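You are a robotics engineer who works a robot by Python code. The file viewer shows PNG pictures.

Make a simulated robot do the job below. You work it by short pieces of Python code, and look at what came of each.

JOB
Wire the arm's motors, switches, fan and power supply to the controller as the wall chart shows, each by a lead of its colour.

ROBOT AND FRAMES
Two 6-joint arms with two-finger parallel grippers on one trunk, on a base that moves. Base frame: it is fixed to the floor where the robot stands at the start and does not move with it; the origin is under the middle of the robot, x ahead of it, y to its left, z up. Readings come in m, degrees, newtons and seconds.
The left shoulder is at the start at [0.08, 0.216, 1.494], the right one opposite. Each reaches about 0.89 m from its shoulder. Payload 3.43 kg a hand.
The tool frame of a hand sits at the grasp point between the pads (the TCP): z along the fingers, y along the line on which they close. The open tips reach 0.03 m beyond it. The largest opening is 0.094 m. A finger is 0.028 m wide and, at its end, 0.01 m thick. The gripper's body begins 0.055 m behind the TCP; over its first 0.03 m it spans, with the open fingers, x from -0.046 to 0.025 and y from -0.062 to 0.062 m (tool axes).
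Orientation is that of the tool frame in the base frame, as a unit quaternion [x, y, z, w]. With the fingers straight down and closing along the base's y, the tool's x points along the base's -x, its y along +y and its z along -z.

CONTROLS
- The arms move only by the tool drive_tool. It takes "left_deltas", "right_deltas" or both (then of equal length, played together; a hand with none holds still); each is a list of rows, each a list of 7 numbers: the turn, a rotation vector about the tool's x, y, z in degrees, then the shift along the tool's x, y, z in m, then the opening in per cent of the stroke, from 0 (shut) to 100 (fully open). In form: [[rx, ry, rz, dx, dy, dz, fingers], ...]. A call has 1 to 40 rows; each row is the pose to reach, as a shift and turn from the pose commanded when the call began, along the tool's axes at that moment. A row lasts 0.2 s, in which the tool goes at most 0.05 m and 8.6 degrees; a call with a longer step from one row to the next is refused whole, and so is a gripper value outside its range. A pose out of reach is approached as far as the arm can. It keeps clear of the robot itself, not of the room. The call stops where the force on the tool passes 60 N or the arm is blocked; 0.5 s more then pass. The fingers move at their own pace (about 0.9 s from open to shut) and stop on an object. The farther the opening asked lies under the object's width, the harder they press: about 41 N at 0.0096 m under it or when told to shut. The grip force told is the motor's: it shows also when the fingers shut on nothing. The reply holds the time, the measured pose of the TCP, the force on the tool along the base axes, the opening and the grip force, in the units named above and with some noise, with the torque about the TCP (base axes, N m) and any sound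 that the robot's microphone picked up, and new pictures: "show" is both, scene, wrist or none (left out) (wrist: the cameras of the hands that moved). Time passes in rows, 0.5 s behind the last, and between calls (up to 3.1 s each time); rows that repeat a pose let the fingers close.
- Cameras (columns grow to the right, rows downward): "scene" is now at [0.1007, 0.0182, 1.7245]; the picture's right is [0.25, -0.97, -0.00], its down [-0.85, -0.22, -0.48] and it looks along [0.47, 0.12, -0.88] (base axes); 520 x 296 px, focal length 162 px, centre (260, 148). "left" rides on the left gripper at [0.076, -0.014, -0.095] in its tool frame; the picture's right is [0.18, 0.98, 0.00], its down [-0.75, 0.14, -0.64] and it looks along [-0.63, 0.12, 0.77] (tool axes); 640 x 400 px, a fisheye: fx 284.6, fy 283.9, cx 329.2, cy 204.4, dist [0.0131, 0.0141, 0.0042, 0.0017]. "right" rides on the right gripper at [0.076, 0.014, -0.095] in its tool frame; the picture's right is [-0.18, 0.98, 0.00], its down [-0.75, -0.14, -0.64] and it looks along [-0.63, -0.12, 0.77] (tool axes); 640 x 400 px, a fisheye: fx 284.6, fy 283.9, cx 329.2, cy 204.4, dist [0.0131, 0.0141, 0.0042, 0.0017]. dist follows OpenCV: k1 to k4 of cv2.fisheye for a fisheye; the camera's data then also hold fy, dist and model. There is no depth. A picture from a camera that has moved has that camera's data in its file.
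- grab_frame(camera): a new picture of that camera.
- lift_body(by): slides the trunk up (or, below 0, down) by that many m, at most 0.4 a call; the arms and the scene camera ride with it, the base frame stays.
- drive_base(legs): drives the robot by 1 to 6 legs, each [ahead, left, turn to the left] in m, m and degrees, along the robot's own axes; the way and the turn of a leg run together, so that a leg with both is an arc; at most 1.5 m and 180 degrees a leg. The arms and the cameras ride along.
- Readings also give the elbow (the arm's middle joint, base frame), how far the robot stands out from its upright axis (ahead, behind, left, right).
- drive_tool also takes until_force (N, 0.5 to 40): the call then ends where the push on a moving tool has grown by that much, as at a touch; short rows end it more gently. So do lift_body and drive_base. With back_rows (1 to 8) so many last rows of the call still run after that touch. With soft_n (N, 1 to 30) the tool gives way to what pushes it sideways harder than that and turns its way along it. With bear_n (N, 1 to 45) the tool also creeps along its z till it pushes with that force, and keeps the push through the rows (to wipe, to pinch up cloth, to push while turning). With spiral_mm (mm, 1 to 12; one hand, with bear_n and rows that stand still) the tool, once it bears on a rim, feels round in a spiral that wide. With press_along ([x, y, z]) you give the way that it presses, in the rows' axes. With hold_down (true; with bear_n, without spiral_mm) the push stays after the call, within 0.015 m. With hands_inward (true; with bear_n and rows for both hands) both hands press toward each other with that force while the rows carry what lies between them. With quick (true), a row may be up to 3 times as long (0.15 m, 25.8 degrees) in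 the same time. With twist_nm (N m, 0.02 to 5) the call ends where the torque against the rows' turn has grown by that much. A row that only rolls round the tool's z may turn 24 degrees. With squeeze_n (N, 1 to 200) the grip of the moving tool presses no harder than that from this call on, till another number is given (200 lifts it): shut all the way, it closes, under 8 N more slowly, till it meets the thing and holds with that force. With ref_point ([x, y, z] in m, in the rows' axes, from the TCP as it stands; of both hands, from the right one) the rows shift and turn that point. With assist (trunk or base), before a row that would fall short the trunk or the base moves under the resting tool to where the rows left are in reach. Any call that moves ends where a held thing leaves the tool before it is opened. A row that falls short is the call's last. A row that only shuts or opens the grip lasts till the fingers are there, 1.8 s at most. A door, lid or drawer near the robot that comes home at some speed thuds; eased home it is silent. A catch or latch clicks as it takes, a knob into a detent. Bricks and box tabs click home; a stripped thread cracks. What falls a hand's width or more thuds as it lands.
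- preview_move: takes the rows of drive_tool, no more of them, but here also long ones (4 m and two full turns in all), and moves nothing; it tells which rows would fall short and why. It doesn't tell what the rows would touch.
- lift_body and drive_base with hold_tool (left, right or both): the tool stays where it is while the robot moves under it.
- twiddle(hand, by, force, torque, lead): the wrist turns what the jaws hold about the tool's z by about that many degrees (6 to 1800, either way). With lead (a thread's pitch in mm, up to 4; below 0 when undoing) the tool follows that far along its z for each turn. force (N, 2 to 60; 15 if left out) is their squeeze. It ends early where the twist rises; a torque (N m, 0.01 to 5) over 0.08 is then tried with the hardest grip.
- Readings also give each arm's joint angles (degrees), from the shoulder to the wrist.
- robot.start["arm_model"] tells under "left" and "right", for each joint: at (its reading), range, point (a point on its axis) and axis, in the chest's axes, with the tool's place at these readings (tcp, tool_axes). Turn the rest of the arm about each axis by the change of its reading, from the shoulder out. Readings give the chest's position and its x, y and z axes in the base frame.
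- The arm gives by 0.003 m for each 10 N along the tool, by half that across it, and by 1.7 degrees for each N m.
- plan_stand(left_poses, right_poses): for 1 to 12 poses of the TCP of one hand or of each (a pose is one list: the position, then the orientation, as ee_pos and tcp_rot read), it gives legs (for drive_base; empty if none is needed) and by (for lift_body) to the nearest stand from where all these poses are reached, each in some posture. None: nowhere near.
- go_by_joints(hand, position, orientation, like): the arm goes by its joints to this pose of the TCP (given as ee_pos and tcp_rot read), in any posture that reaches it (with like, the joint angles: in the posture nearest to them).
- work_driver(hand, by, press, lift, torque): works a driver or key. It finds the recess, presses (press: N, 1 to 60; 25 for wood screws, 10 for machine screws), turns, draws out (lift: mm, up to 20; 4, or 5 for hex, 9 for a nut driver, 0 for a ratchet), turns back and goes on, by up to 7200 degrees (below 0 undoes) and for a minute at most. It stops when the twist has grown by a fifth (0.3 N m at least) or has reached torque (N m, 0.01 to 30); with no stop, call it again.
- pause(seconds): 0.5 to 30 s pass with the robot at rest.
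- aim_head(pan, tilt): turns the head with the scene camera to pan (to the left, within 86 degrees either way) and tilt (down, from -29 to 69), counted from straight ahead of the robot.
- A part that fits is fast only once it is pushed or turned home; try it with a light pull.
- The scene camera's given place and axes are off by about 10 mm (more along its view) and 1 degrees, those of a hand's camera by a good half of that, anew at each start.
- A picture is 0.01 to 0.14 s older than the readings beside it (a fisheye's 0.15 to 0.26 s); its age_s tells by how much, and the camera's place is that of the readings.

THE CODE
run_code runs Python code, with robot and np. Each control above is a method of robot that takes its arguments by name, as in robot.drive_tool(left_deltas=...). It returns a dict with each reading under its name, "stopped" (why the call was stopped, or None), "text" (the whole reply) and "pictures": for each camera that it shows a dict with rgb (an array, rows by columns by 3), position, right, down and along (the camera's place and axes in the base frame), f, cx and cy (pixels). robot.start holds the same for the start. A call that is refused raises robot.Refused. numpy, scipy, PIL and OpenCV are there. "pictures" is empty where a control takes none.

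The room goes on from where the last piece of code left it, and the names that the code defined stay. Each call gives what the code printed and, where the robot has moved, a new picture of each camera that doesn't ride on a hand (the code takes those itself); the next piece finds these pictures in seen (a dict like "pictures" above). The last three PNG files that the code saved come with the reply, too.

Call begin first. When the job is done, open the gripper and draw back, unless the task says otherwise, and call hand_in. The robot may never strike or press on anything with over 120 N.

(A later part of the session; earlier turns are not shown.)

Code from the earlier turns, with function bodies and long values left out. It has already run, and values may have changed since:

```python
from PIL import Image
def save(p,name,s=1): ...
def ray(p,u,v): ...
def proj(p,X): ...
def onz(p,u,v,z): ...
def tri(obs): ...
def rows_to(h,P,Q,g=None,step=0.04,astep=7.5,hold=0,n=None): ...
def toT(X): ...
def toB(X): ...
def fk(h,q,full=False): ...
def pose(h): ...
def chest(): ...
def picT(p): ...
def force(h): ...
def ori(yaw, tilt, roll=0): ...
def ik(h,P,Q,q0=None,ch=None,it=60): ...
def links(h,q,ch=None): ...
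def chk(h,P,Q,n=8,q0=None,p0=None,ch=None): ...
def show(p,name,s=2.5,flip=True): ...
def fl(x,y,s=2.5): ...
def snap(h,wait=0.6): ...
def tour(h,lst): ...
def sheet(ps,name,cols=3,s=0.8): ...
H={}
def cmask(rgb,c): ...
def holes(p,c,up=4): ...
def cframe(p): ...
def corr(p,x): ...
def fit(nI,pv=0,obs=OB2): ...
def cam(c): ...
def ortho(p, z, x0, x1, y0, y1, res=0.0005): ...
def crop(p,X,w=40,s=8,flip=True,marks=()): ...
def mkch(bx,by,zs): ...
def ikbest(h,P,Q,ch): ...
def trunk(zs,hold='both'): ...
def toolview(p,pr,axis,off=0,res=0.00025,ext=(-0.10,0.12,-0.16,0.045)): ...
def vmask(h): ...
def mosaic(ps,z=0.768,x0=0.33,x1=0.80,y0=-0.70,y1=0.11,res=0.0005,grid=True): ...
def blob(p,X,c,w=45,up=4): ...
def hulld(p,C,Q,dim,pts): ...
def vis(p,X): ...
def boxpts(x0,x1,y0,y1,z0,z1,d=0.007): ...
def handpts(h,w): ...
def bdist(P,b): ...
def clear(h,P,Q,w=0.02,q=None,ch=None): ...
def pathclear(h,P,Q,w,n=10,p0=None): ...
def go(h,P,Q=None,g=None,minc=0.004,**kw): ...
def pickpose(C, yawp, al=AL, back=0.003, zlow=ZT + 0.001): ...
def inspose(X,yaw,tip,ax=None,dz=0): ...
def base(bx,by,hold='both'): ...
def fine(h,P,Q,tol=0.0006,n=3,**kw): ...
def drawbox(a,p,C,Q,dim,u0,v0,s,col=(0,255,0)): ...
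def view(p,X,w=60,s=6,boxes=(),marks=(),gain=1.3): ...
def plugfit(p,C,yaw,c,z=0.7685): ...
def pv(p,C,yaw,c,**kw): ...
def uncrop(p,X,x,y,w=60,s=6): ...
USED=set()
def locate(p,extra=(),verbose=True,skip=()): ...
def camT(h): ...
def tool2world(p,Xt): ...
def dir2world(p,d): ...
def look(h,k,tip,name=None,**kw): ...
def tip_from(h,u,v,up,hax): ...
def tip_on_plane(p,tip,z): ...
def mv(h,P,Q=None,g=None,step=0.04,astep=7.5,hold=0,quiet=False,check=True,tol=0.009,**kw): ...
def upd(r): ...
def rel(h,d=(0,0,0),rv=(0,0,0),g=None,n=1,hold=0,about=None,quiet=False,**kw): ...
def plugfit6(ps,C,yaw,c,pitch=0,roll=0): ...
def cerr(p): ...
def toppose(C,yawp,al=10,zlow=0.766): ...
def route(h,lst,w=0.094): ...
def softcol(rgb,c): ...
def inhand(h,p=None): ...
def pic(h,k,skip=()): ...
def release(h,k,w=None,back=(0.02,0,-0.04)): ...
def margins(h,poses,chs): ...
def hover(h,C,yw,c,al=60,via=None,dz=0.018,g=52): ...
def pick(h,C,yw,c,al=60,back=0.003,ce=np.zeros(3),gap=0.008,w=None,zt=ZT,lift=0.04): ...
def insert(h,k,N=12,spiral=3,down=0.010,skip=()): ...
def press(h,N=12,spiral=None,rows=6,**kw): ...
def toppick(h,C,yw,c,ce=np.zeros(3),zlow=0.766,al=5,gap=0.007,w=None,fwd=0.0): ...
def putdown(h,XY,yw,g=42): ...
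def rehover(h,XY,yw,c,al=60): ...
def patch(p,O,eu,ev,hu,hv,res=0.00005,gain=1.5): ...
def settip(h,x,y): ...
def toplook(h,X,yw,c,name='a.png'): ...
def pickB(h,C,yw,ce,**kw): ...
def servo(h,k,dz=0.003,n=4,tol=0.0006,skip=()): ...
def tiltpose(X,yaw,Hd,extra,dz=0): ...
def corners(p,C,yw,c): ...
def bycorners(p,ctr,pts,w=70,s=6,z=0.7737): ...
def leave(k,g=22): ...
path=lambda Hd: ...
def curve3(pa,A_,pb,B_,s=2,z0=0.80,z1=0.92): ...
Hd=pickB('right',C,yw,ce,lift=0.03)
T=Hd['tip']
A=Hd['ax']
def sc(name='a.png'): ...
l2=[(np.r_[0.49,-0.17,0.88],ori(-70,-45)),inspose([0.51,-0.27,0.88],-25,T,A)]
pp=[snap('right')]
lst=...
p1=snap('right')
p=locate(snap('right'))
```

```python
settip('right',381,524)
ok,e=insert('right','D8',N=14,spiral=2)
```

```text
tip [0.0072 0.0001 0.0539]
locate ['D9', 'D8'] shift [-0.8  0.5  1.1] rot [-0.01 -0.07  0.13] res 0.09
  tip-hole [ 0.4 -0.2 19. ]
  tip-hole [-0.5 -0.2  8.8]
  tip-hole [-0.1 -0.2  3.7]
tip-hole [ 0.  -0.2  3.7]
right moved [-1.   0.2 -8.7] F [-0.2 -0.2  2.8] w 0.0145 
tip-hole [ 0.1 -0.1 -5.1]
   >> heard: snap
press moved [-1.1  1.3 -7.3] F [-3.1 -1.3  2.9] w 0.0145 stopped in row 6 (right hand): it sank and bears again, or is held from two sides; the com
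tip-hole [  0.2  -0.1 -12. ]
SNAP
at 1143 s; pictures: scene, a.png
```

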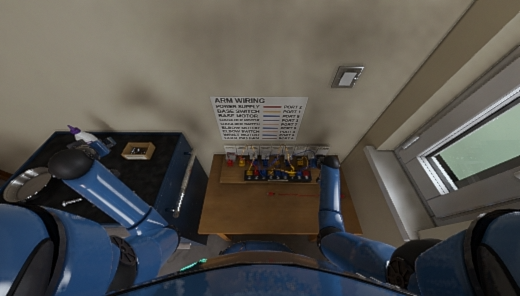

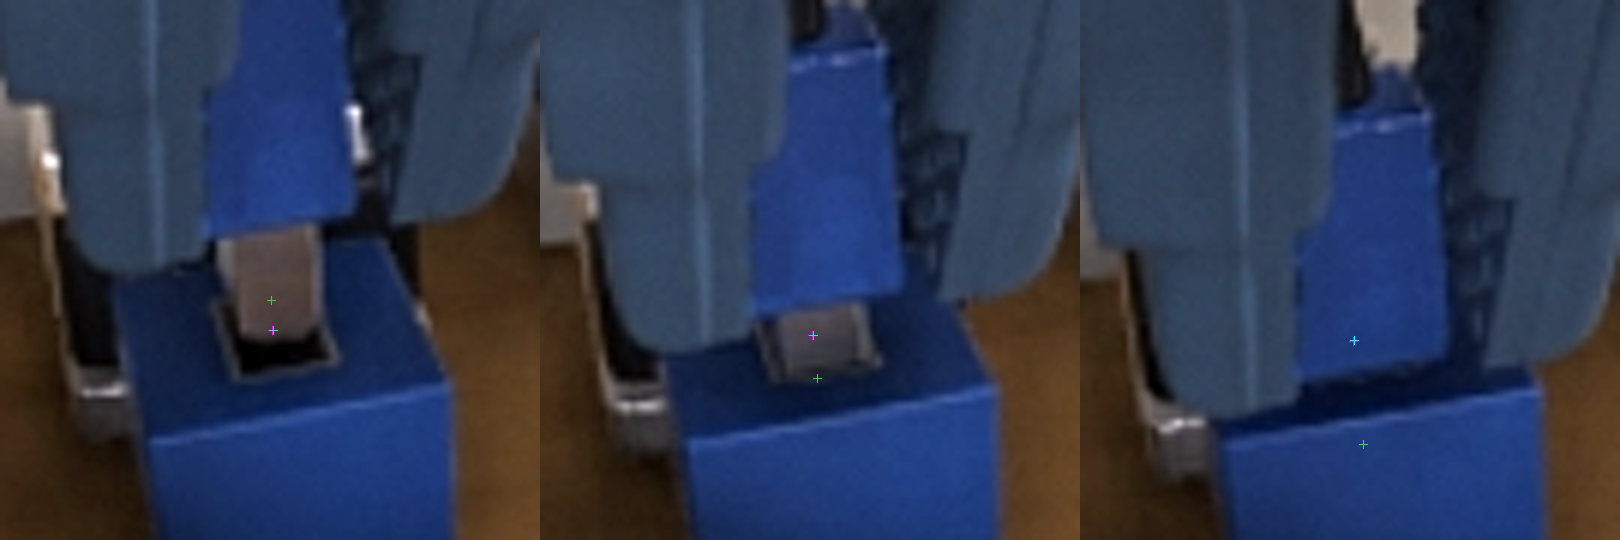

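```python
rel('right',g=24,hold=3);USED.add('D8')
rel('right',[-0.02,0,0.03],n=4,until_force=5)
rel('right',[-0.02,-0.01,0.05],n=4,until_force=5)
rel('right',[-0.06,-0.02,0.01],n=4,until_force=5)
p1=snap('right')
go('right',[0.52,-0.53,0.92],ori(0,15),g=55,quiet=True)
trunk(1.44)
go('right',[0.46,-0.52,0.87],ori(0,-10),quiet=True)
p=locate(snap('right'));show(p,'b.png',2);show(p1,'a.png',1.5)
```

```text
right moved [ 2.  -0.5 -1.7] F [ 0.  -0.3  0.9] w 0.0227 
right moved [-21.3  -1.9  30.2] F [0.3 0.4 0.3] w 0.0227 
right moved [-19.   -9.6  49.7] F [ 0.8  0.1 -0.9] w 0.0227 
right moved [-59.5 -20.   11.2] F [-0.8  0.  -0.4] w 0.0227 
trunk None [ 0.1214 -0.2001  1.439 ] [0.5423 0.3815 1.1667] [ 0.5181 -0.5277  0.919 ]
no holes
at 1157 s; pictures: scene, b.png, a.png
```

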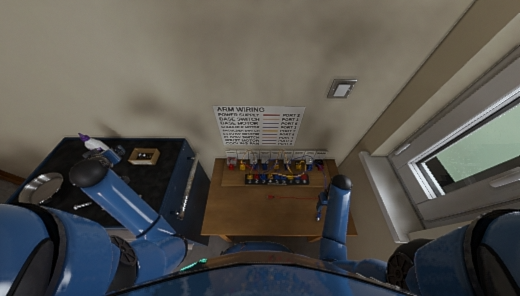

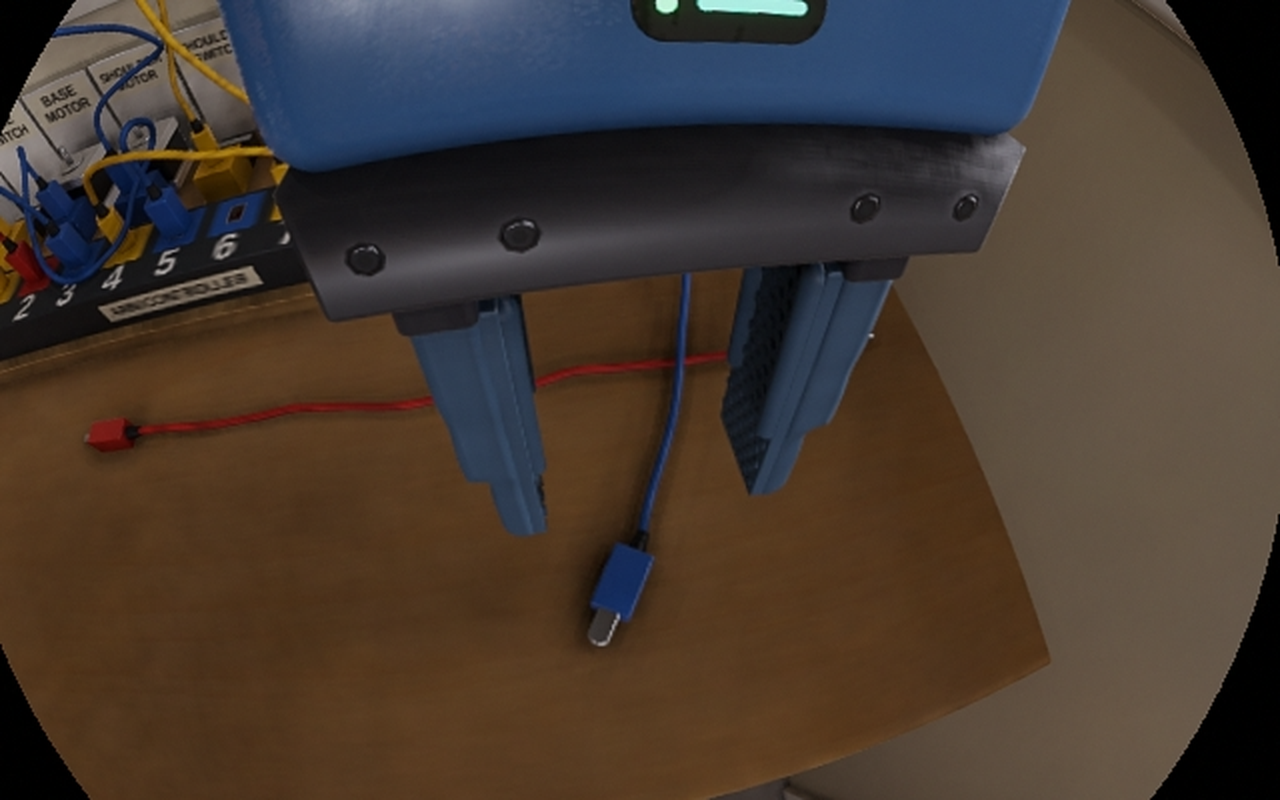

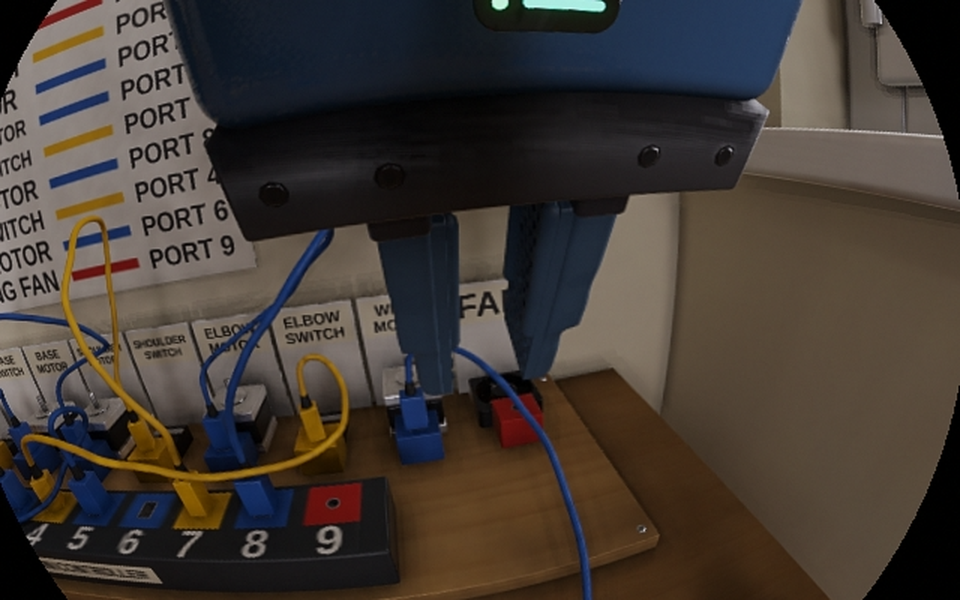

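```python
X=onz(p,*fl(622,582,2),0.7737);C,yw=plugfit(p,X,147,'B')
p,C,yw,ce=toplook('right',C,yw,'B')
for XY in ([0.49,-0.385],[0.49,-0.41]):
    print(XY)
    margins('right',[pickpose(XY,y,60) for y in (110,120,125,130,135,140)],[(0.12,-0.2,z) for z in (1.41,1.42,1.43)])
```

```text
plug [ 0.4401 -0.5167  0.7685] 150.7 res 0.82
locate ['P9', 'P6'] shift [ 0.6 -0.2 -0.6] rot [-0.09 -0.12 -0.07] res 0.09
plug [ 0.4397 -0.5167  0.7685] 146.8 res 1.02
[0.49, -0.385]
(0.12, -0.2, 1.41) [6, 5, 5, 6, 9, -50]
(0.12, -0.2, 1.42) [8, 8, 9, 12, -50, -51]
(0.12, -0.2, 1.43) [11, 12, -50, -50, -51, -51]
[0.49, -0.41]
(0.12, -0.2, 1.41) [5, 5, 6, 8, -50, -50]
(0.12, -0.2, 1.42) [8, 9, 12, -50, -51, -51]
(0.12, -0.2, 1.43) [11, 12, -50, -51, -51, -52]
at 1159 s; pictures: scene, a.png
```

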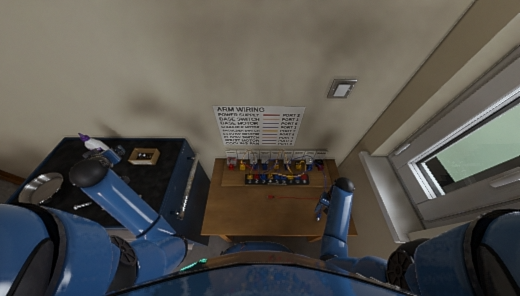

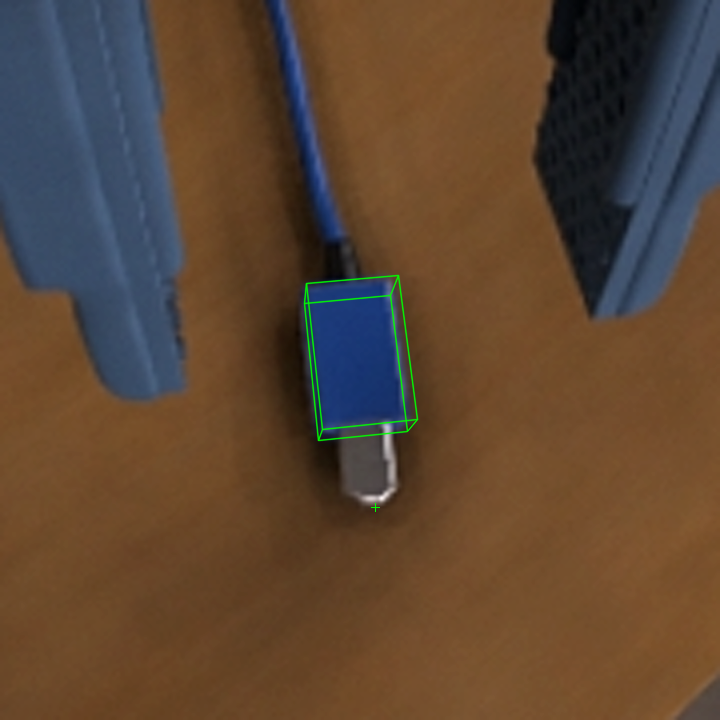

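```python
toppick('right',C,yw,'B',ce,zlow=0.765)
go('right',[0.47,-0.46,0.845],ori(-55,-5),quiet=True)
go('right',[0.485,-0.41,0.84],ori(-75,-5),quiet=True);print(force('right'))
putdown('right',[0.487,-0.395],95,g=46)
p=locate(snap('right'));show(p,'b.png',2)
```

```text
right at [ 0.4402 -0.5178  0.7956] err 0.0009 0.53 F [ 1.3 -0.   0.3] w 0.0228 
dz -0.0005
right moved [-1.9  0.8 -0.4] F [0.5 0.3 0.3] w 0.0147 
[ 0.8973  0.2914 -0.2   ]
right moved [-0.2  0.1 -8.3] F [-0.5 -0.8  0.8] w 0.0147 stopped in row 5 (right hand): the force on the tool changed by as muc
down 0.0008
locate ['P9', 'P6'] shift [-0.   0.2  0.9] rot [ 0.18 -0.06  0.15] res 0.1
at 1175 s; pictures: scene, b.png
```

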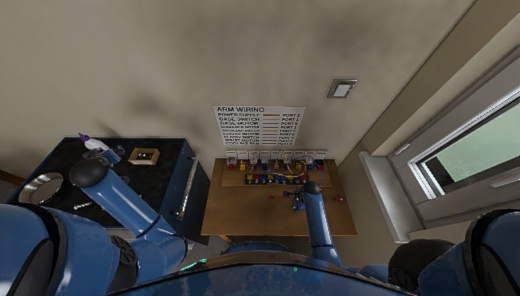

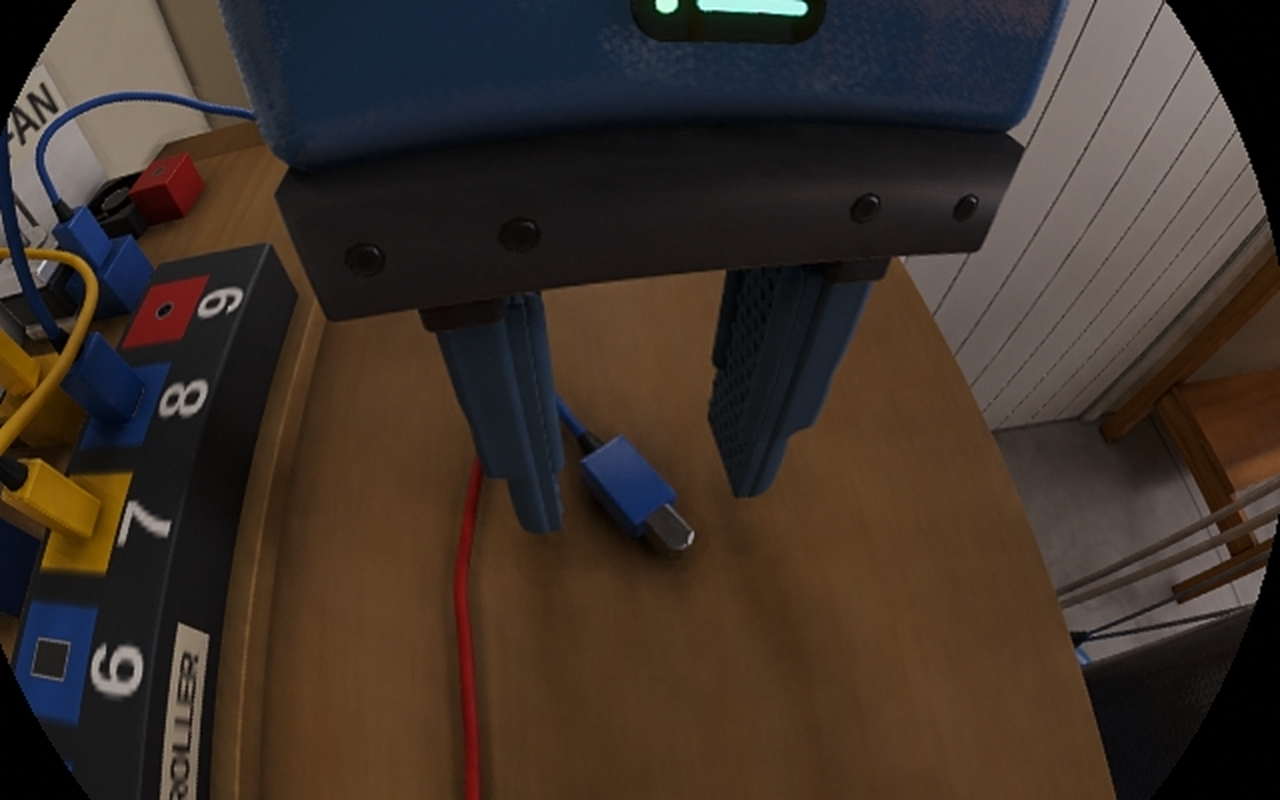

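```python
X=onz(p,*fl(628,482,2),0.7737);C,yw=plugfit(p,X,122,'B');C=np.r_[X[:2],0.7685];print(X)
rel('right',[0,0,0.012],n=2,g=55,quiet=True)
Pp,Qp=pickpose(C,110,60,zlow=0.7612)
go('right',Pp+[0,0,0.026],Qp,astep=6,g=52,quiet=True)
trunk(1.42)
Pp,Qp=pickpose(C,min(yw-3,120),60,zlow=0.7612)
go('right',Pp+[0,0,0.02],Qp,astep=6,quiet=True)
p=locate(snap('right'));C2,yw2=plugfit(p,C,yw,'B');ce=cerr(p);print(ce,force('right'),chk('right',Pp,Qp))
Image.fromarray(pv(p,C,yw,'B',w=70,s=6)).save('a.png')
```

```text
plug [ 0.4913 -0.3966  0.7685] 123.4 res 1.38
[ 0.4912 -0.3978  0.7737]
trunk None [ 0.1194 -0.2017  1.4195] [0.5427 0.3814 1.1671] [ 0.4992 -0.4177  0.8135]
locate ['P6'] shift [0.3 0.2 0.4] rot [ 0.01  0.04 -0.01] res 0.01
plug [ 0.4903 -0.3958  0.7685] 121.9 res 1.64
[ 0.0003 -0.0004  0.0002] [ 0.2545 -0.4746 -1.2   ] (array([  21.5914,   24.1179,    0.    ,   30.7391,   34.0557, -105.4158,
         31.9144]), 0.00012349259996660716, 3.8996475036669267)
at 1181 s; pictures: scene, a.png
```

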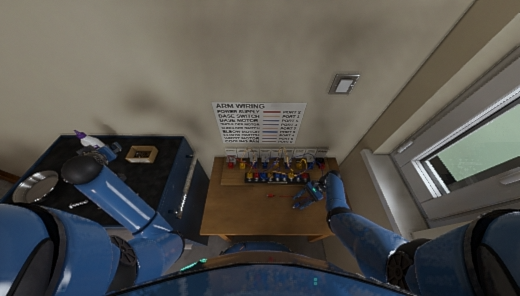

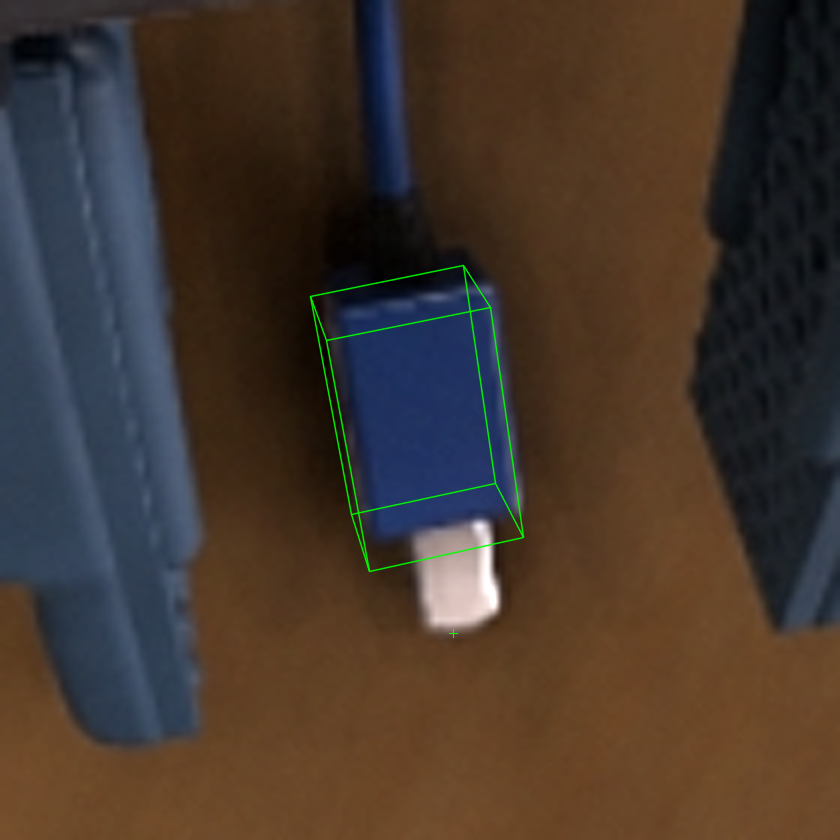

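```python
C,yw=bycorners(p,C,[(336,309),(494,286),(523,513),(373,541)])
Hd=pickB('right',C,yw-2,ce,lift=0.022)
Image.fromarray(inhand('right')).save('a.png')
T=Hd['tip'];A=Hd['ax']
lst=[inspose([0.52,-0.41,0.82],-25,T,A),inspose([0.57,-0.345,0.825],0.6,T,A),inspose(H['P6']+[-0.04,0,0],0.6,T,A,dz=0.010)]
print(route('right',lst,w=0.016))
```

```text
corners [ 0.4916 -0.4002  0.7685] 122.4 len 0.0252
right at [ 0.5032 -0.4192  0.7875] err 0.0031 0.33 F [-0.5  0.5  1.7] w 0.0237 stopped in row 9 (right hand): the force on the tool changed by as muc
corner z 0.7604
right moved [ 0.2 -0.1  0. ] F [ 0.1 -0.1  1.2] w 0.0152 
[ 0.501 -0.401  0.87 ] [-16. -22.   0. 115. -20. -70.  44.] 0.0001 2.2 (0.022, 'finger', 'table')
[ 0.549 -0.345  0.875] [-16. -16.   0. 111.  -8. -66.  17.] 0.0 32.6 (0.0643, 'finger', 'ctrl')
[ 0.587 -0.339  0.863] [-15. -10.   0. 103.  -8. -65.  16.] 0.0 37.0 (0.0344, 'finger', 'ctrl')
True
at 1188 s; pictures: scene, a.png
```

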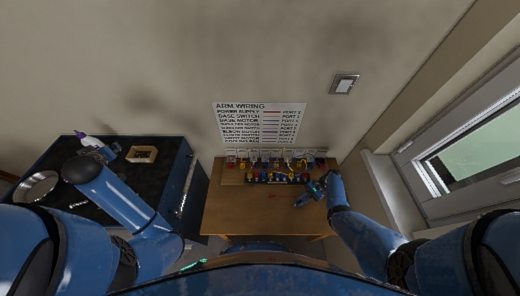

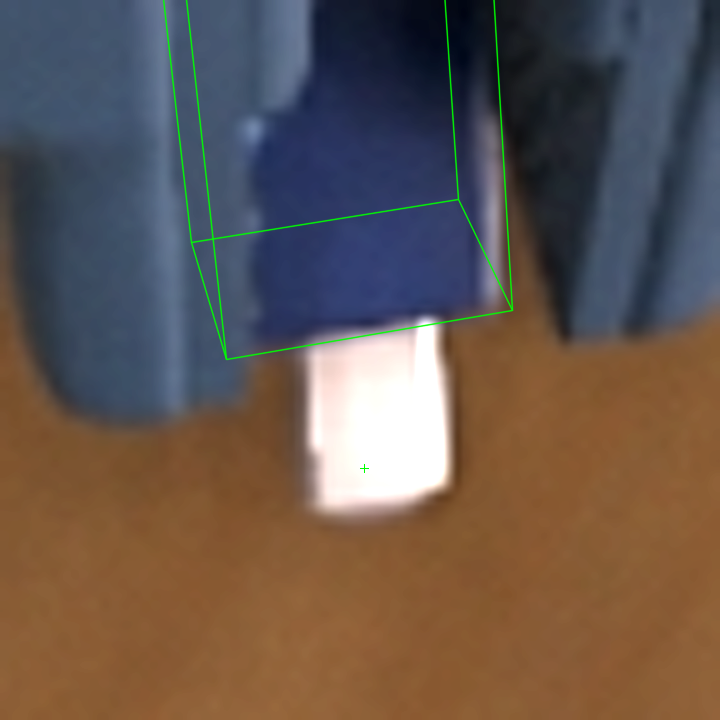

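```python
P,Q=pose('right')
go('right',P+[0,0,0.015],ori(-55,-42),quiet=True)
go('right',*lst[0]);trunk(1.39)
go('right',*lst[1],step=0.015,until_force=4)
p=locate(snap('right'));show(p,'b.png',2)
Image.fromarray(inhand('right',p)).save('a.png')
```

```text
right at [ 0.502  -0.4024  0.871 ] err 0.0015 0.4 F [ 0.1 -0.2 -0.6] w 0.0145 
trunk None [ 0.1198 -0.2015  1.3915] [0.5427 0.3822 1.1681] [ 0.5022 -0.4022  0.8711]
right at [ 0.5495 -0.3439  0.8742] err 0.0017 0.55 F [1.2 0.2 0.4] w 0.0145 
locate ['P9'] shift [-0.2 -0.5  0.3] rot [-0.03 -0.06 -0.02] res 0.01
at 1197 s; pictures: scene, b.png, a.png
```

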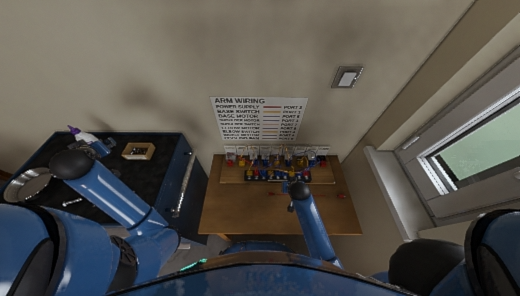

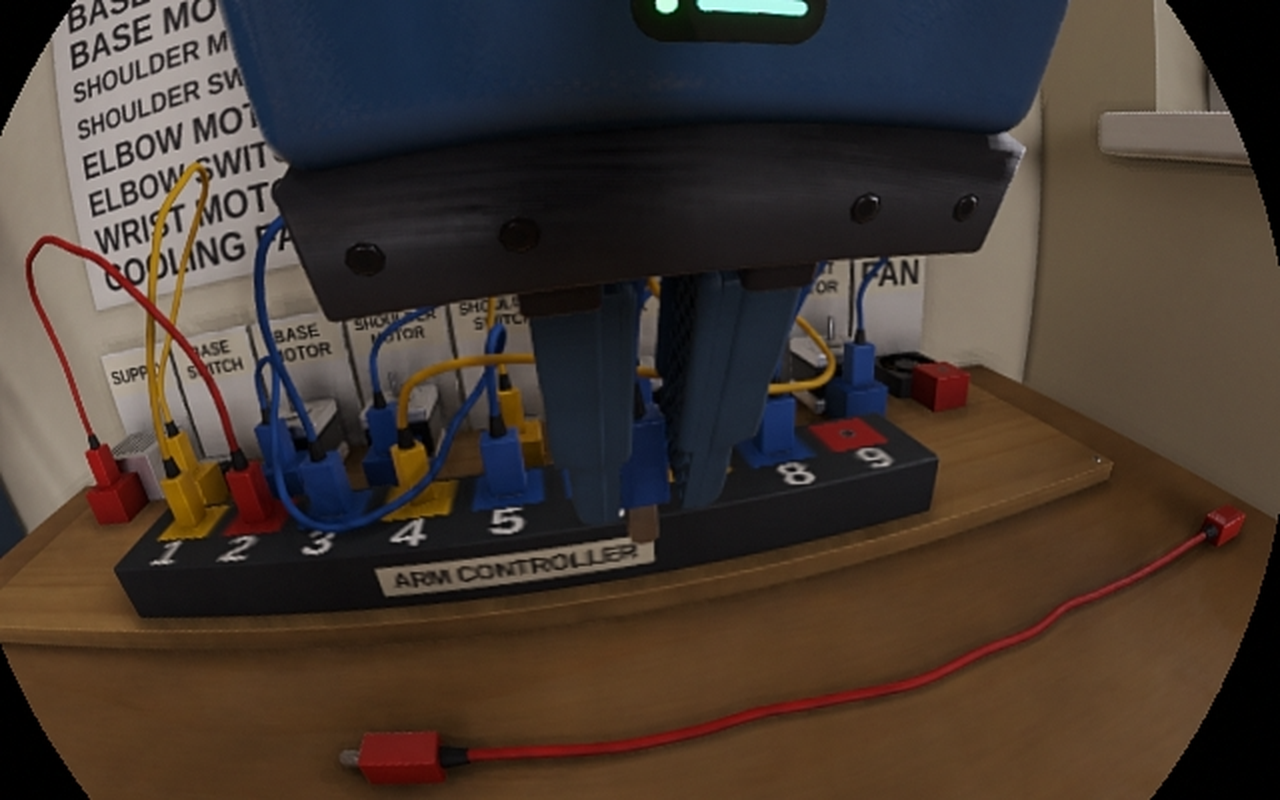

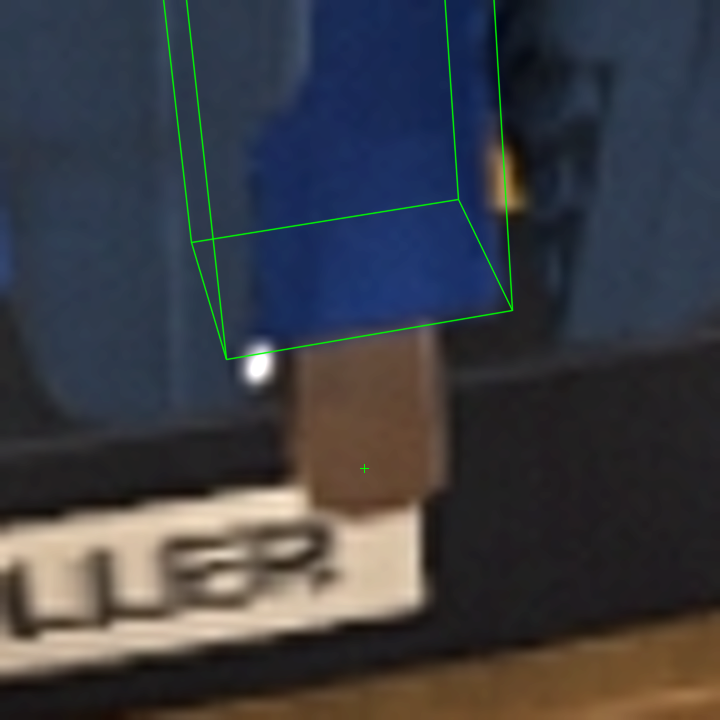

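```python
settip('right',380,503);T=Hd['tip']
go('right',*inspose(H['P6']+[-0.04,0,0],0.6,T,A,dz=0.012),step=0.01,until_force=4)
go('right',*inspose(H['P6'],0.6,T,A,dz=0.012),step=0.006,until_force=4)
p=locate(snap('right'));show(p,'b.png',2)
im,e=pic('right','P6');Image.fromarray(im).save('a.png')
```

```text
tip [0.0065 0.0001 0.0526]
right at [ 0.5861 -0.3388  0.8612] err 0.0024 0.32 F [-0.3 -0.5  0.6] w 0.0145 
right at [ 0.6273 -0.3406  0.8659] err 0.0031 0.32 F [ 0.2  0.1 -0.2] w 0.0145 
locate ['P9', 'P6'] shift [-0.1 -0.4  0.1] rot [ 0.   -0.09  0.17] res 0.07
tip-hole [ 0.6 -1.6 14.6]
at 1202 s; pictures: scene, b.png, a.png
```

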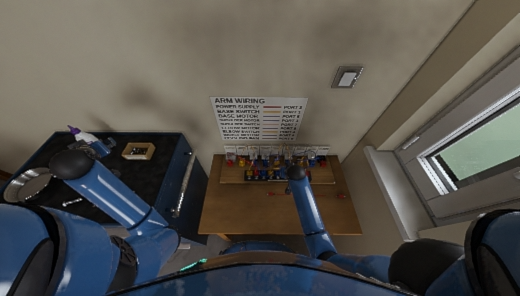

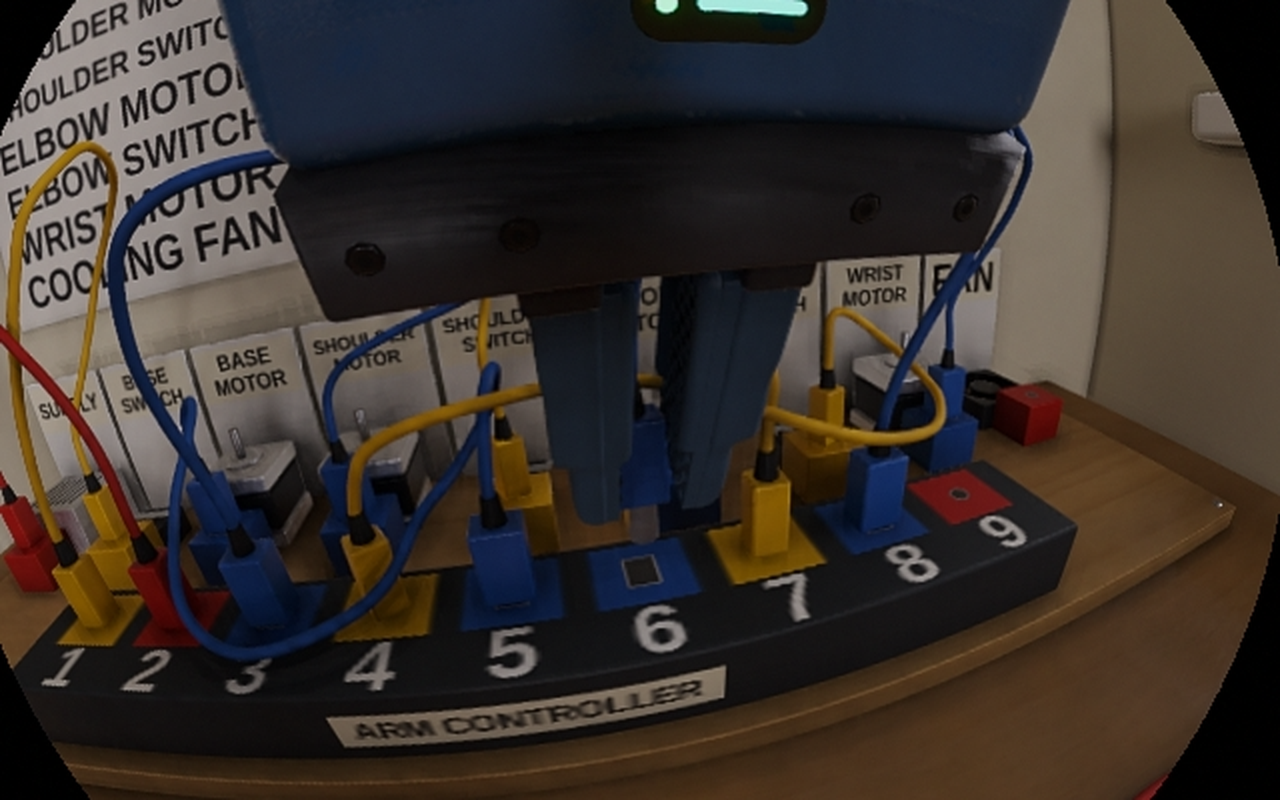

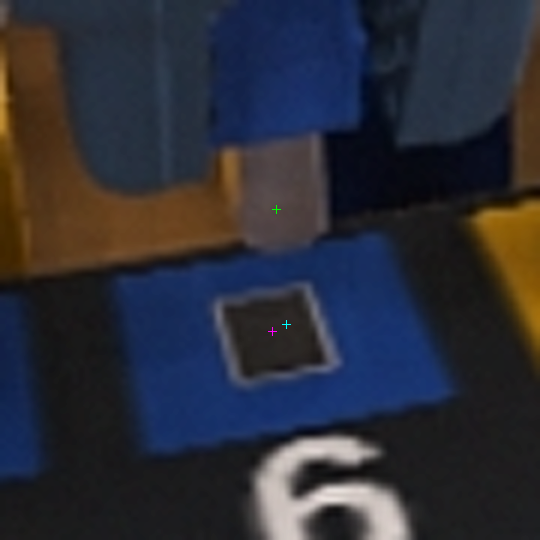

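```python
ok,e=insert('right','P6',N=14,spiral=2)
```

```text
locate ['P9', 'P6'] shift [-0.2 -0.4  0.2] rot [ 0.   -0.1   0.15] res 0.07
  tip-hole [ 0.8 -1.5 14.9]
  tip-hole [ 0.5 -0.1  3.1]
tip-hole [ 0.6 -0.2  3.2]
right moved [ -1.5  -1.  -10.9] F [ 0.1 -0.2  3.6] w 0.0145 
tip-hole [-0.5 -0.2 -5.1]
   >> heard: snap
press moved [-0.7 -0.3 -6.4] F [-1.9  0.2  1.7] w 0.0145 stopped in row 6 (right hand): it sank and bears again, or is held from two sides; the com
tip-hole [  0.1  -0.3 -11.8]
SNAP
at 1211 s; pictures: scene, a.png
```

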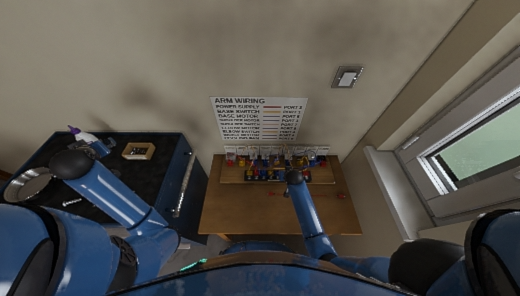

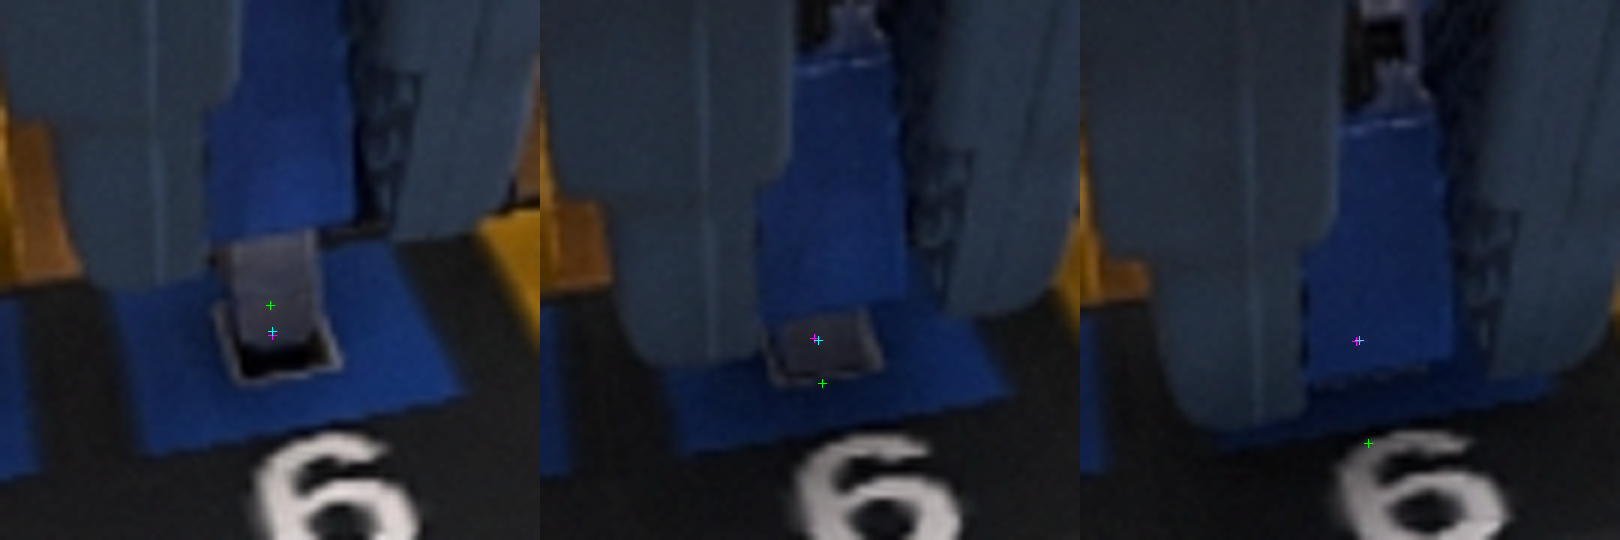

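```python
leave('P6',g=22)
go('right',[0.535,-0.47,0.885],ori(0,30),g=90,quiet=True)
pa=locate(snap('right'));show(pa,'a.png',2)
```

```text
right moved [2.1 0.8 1.8] F [1.1 0.5 0. ] w 0.0204 
right moved [-22.6  -0.1  24. ] F [-0.2 -0.7  0.2] w 0.0204 
right moved [-59.5  -5.   19.6] F [-0.1 -0.2  0.4] w 0.0204 
locate ['P9'] shift [-0.2 -0.6 -0.3] rot [ 0.03 -0.07 -0.01] res 0.02
at 1219 s; pictures: scene, a.png
```

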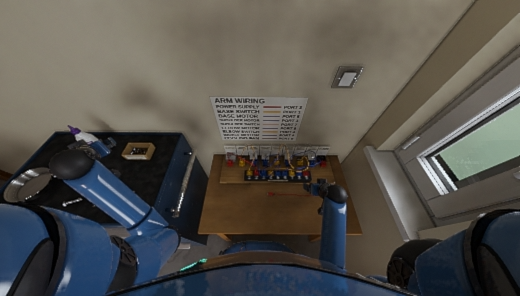

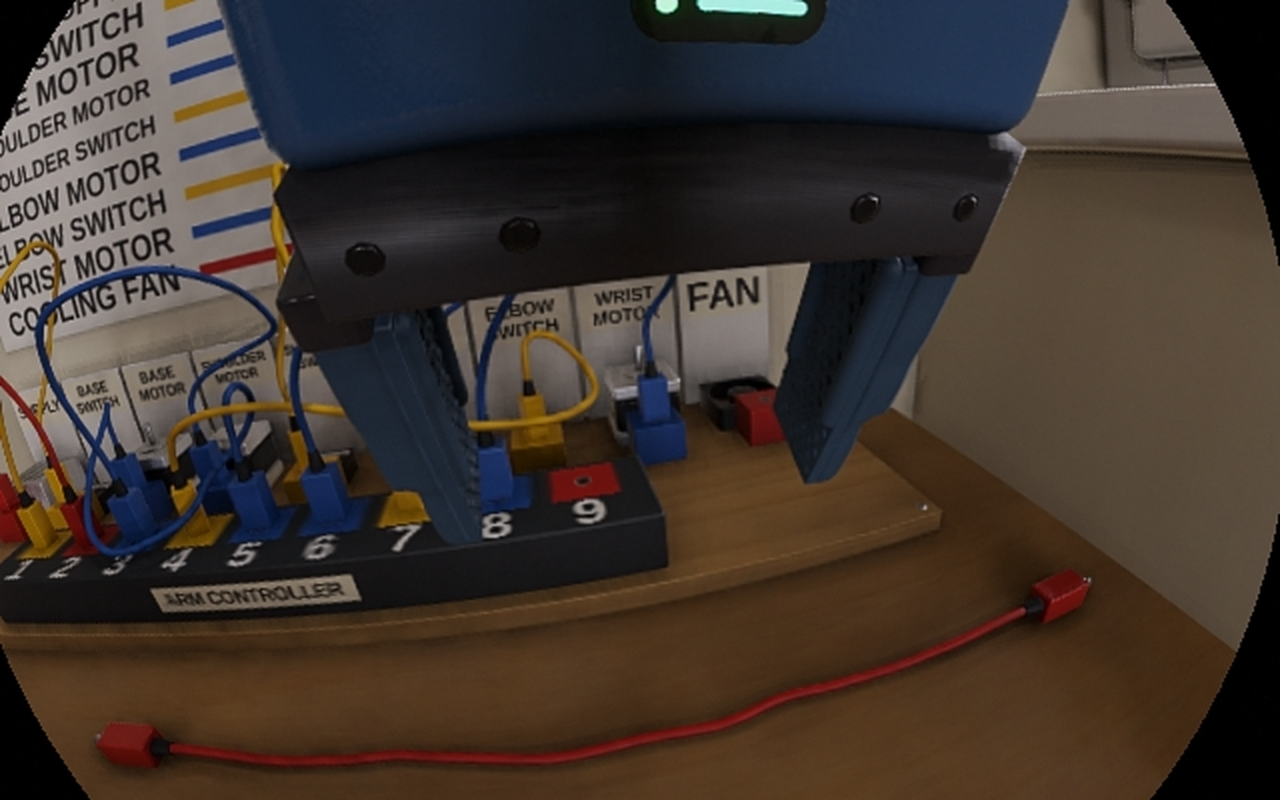

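```python
go('right',[0.50,-0.42,0.89],ori(-20,10),g=50,quiet=True)
trunk(1.42)
Pp,Qp=pickpose([0.539,-0.259],90,60,zlow=0.7612);print(clear('right',Pp,Qp,0.047))
p,C,yw,ce=hover('right',[0.539,-0.259],88,'R',via=[([0.50,-0.33,0.87],ori(-70,-25))],g=50)
```

```text
trunk None [ 0.12 -0.2   1.42] [0.5425 0.3823 1.1657] [ 0.4992 -0.421   0.8926]
[(-0.0013, 'finger', 'table'), (0.0145, 'body', 'table'), (0.0483, 'wrist', 'ctrl'), (0.0953, 'cam', 'ctrl')]
no holes
plug [ 0.5412 -0.2577  0.7685] 90.0 res 0.28
ce [0.0011 0.0005 0.0025]
at 1226 s; pictures: scene, a.png
```

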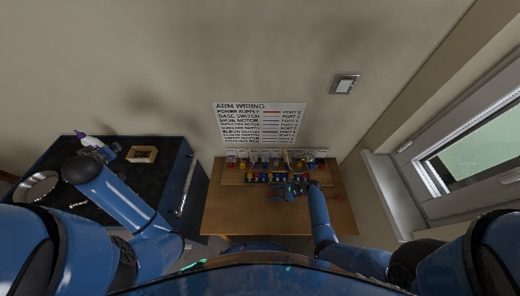

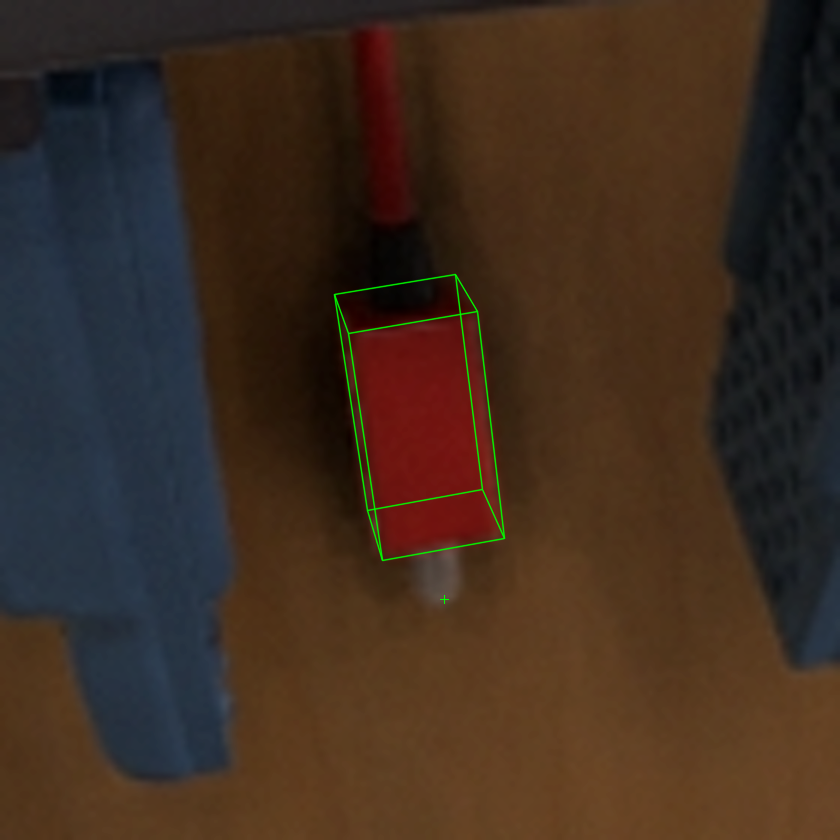

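```python
Hd=pick('right',C,yw-0.5,'R',ce=ce,lift=0.03);Hd['hax']+=0.0003
Image.fromarray(inhand('right')).save('a.png')
T=Hd['tip'];A=Hd['ax']
l1=[(np.r_[0.49,-0.16,0.825],ori(-80,-58)),(np.r_[0.49,-0.19,0.88],ori(-65,-42)),inspose([0.51,-0.29,0.87],-25,T,A)]
assert route('right',l1,w=0.013)
go('right',*l1[0],step=0.025,quiet=True);sc('c.png')
```

```text
right at [ 0.5392 -0.2793  0.788 ] err 0.0035 0.29 F [0.5 0.3 1.1] w 0.0213 stopped in row 10 (right hand): the force on the tool changed by as mu
corner z 0.7609
right moved [ 0.2 -0.1  0. ] F [0.3 0.2 1.3] w 0.012 
[ 0.49  -0.16   0.825] [-15.  -0.   0.  74.  60. -78.  79.] 0.0 29.9 (0.0278, 'finger', 'table')
[ 0.49 -0.19  0.88] [-16.   1.   0.  91.  42. -97.  85.] 0.0 17.7 (0.0397, 'finger', 'table')
[ 0.491 -0.281  0.914] [-42. -14.   0. 116. -27. -90.  64.] 0.0 14.5 (0.0877, 'finger', 'table')
at 1236 s; pictures: scene, a.png, c.png
```

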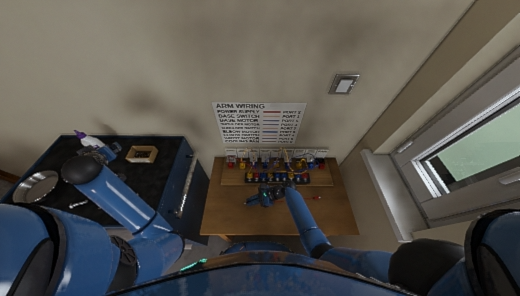

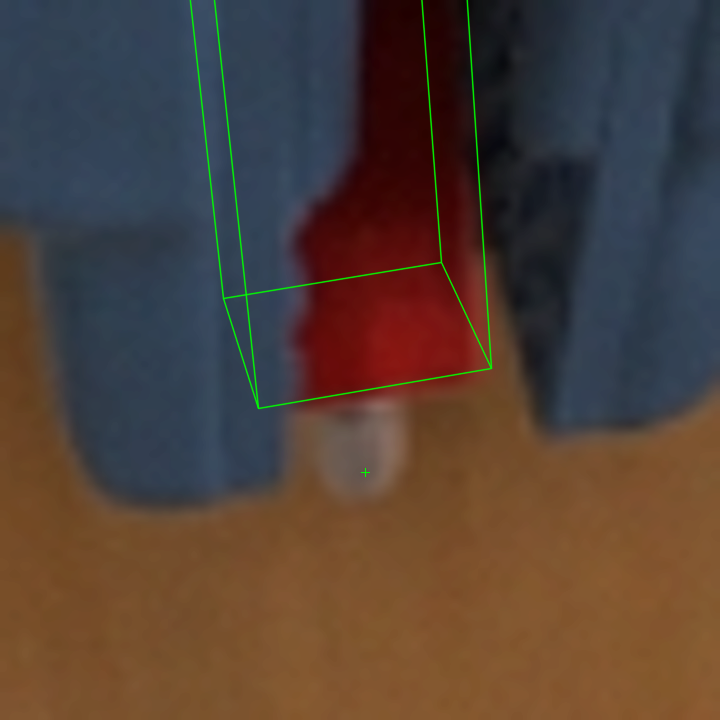

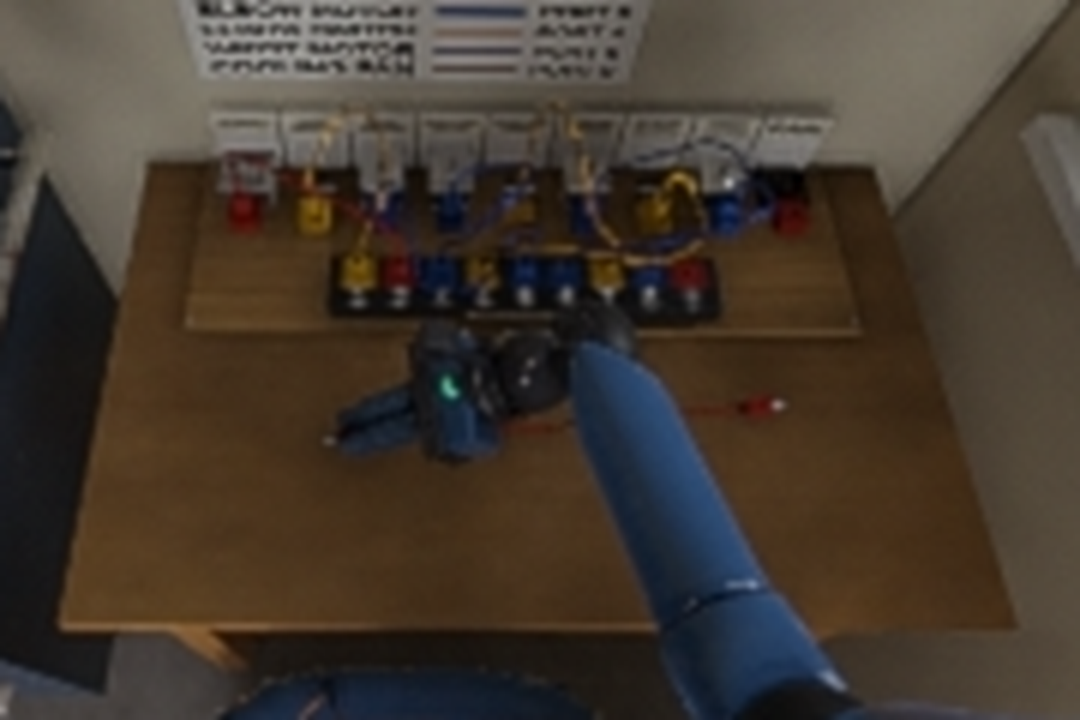

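```python
settip('right',364,493);T=Hd['tip']
go('right',*l1[1],quiet=True);go('right',*inspose([0.50,-0.29,0.885],-25,T,A),quiet=True)
pp=[snap('right')]
go('right',*inspose([0.54,-0.42,0.92],-8,T,A),step=0.025,quiet=True)
pp.append(snap('right'));sheet(pp,'b.png',2,1.0)
lst=[inspose([0.59,-0.53,0.91],-5,T,A),inspose([0.66,-0.59,0.85],0,T,A),inspose(H['D9']+[-0.003,-0.015,0],0,T,A,dz=0.025),inspose(H['D9'],0,T,A,dz=0.02),inspose(H['D9'],0,T,A,dz=-0.01)]
print(route('right',lst,w=0.013))
```

```text
tip [0.0048 0.0002 0.0497]
[ 0.569 -0.528  0.955] [ 21. -10.   0. 120.   8. -81. -15.] 0.0 17.0 (0.1121, 'body', 'sill')
[ 0.639 -0.59   0.895] [ 28.   4.   0.  95.  14. -72. -29.] 0.0 29.7 (0.0498, 'body', 'sill')
[ 0.698 -0.592  0.867] [ 24.  13.   0.  79.  13. -64. -27.] 0.0001 43.8 (0.0379, 'finger', 'D9')
[ 0.701 -0.577  0.862] [ 22.  12.   0.  78.  12. -63. -25.] 0.0 51.1 (0.0326, 'finger', 'D9')
[ 0.701 -0.577  0.832] [ 22.  13.   0.  72.  13. -57. -26.] 0.0 52.8 (0.0038, 'finger', 'D9')
False
at 1243 s; pictures: scene, b.png
```

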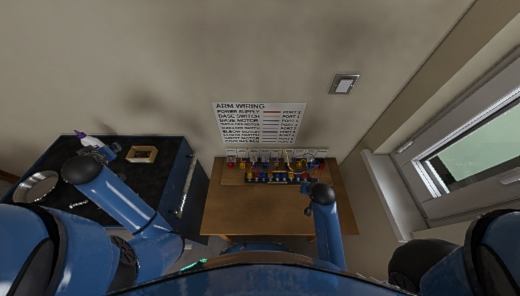

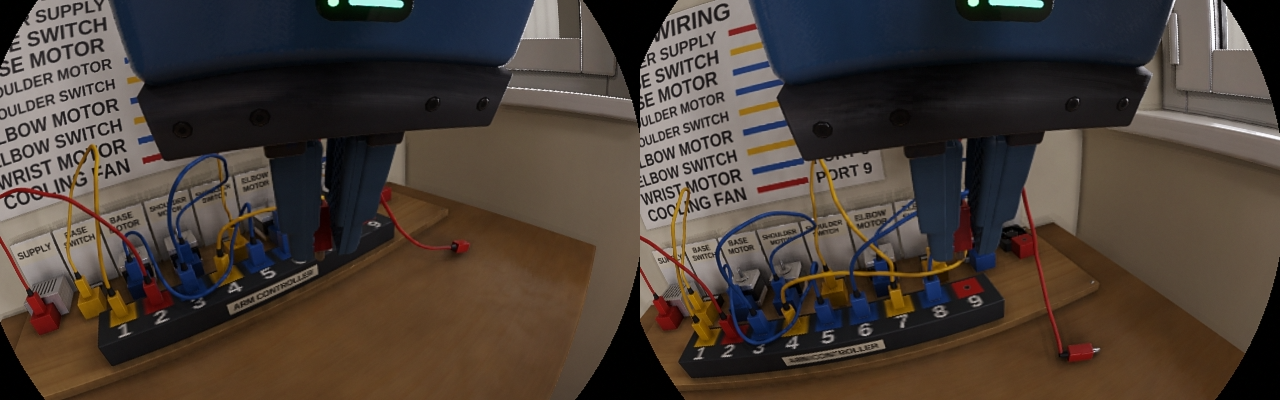

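```python
go('right',*inspose([0.56,-0.54,0.92],-5,T,A),step=0.025,quiet=True)
pp=[snap('right')]
go('right',*inspose([0.62,-0.59,0.89],0,T,A),step=0.02,quiet=True)
trunk(1.39)
go('right',*inspose([0.67,-0.595,0.84],0,T,A),step=0.015,until_force=5)
pp.append(snap('right'));sheet(pp,'c.png',2,1.0)
go('right',*lst[2],step=0.012,until_force=5)
go('right',*lst[3],step=0.01,until_force=5)
p=locate(snap('right'));show(p,'b.png',2)
Image.fromarray(inhand('right',p)).save('a.png')
```

```text
trunk None [ 0.1212 -0.2006  1.3895] [0.543  0.3822 1.1652] [ 0.5973 -0.5893  0.9356]
right at [ 0.6484 -0.5938  0.8855] err 0.0016 0.32 F [0.1 0.3 0.3] w 0.0119 
right at [ 0.701  -0.5925  0.8663] err 0.0028 0.39 F [0.1 1.1 0. ] w 0.0119 
right at [ 0.6995 -0.577   0.8624] err 0.0019 0.38 F [0.3 0.4 0.4] w 0.0119 
locate ['D9'] shift [0.3 0.6 0.2] rot [-0.02  0.05  0.01] res 0.01
at 1256 s; pictures: scene, c.png, b.png, a.png
```

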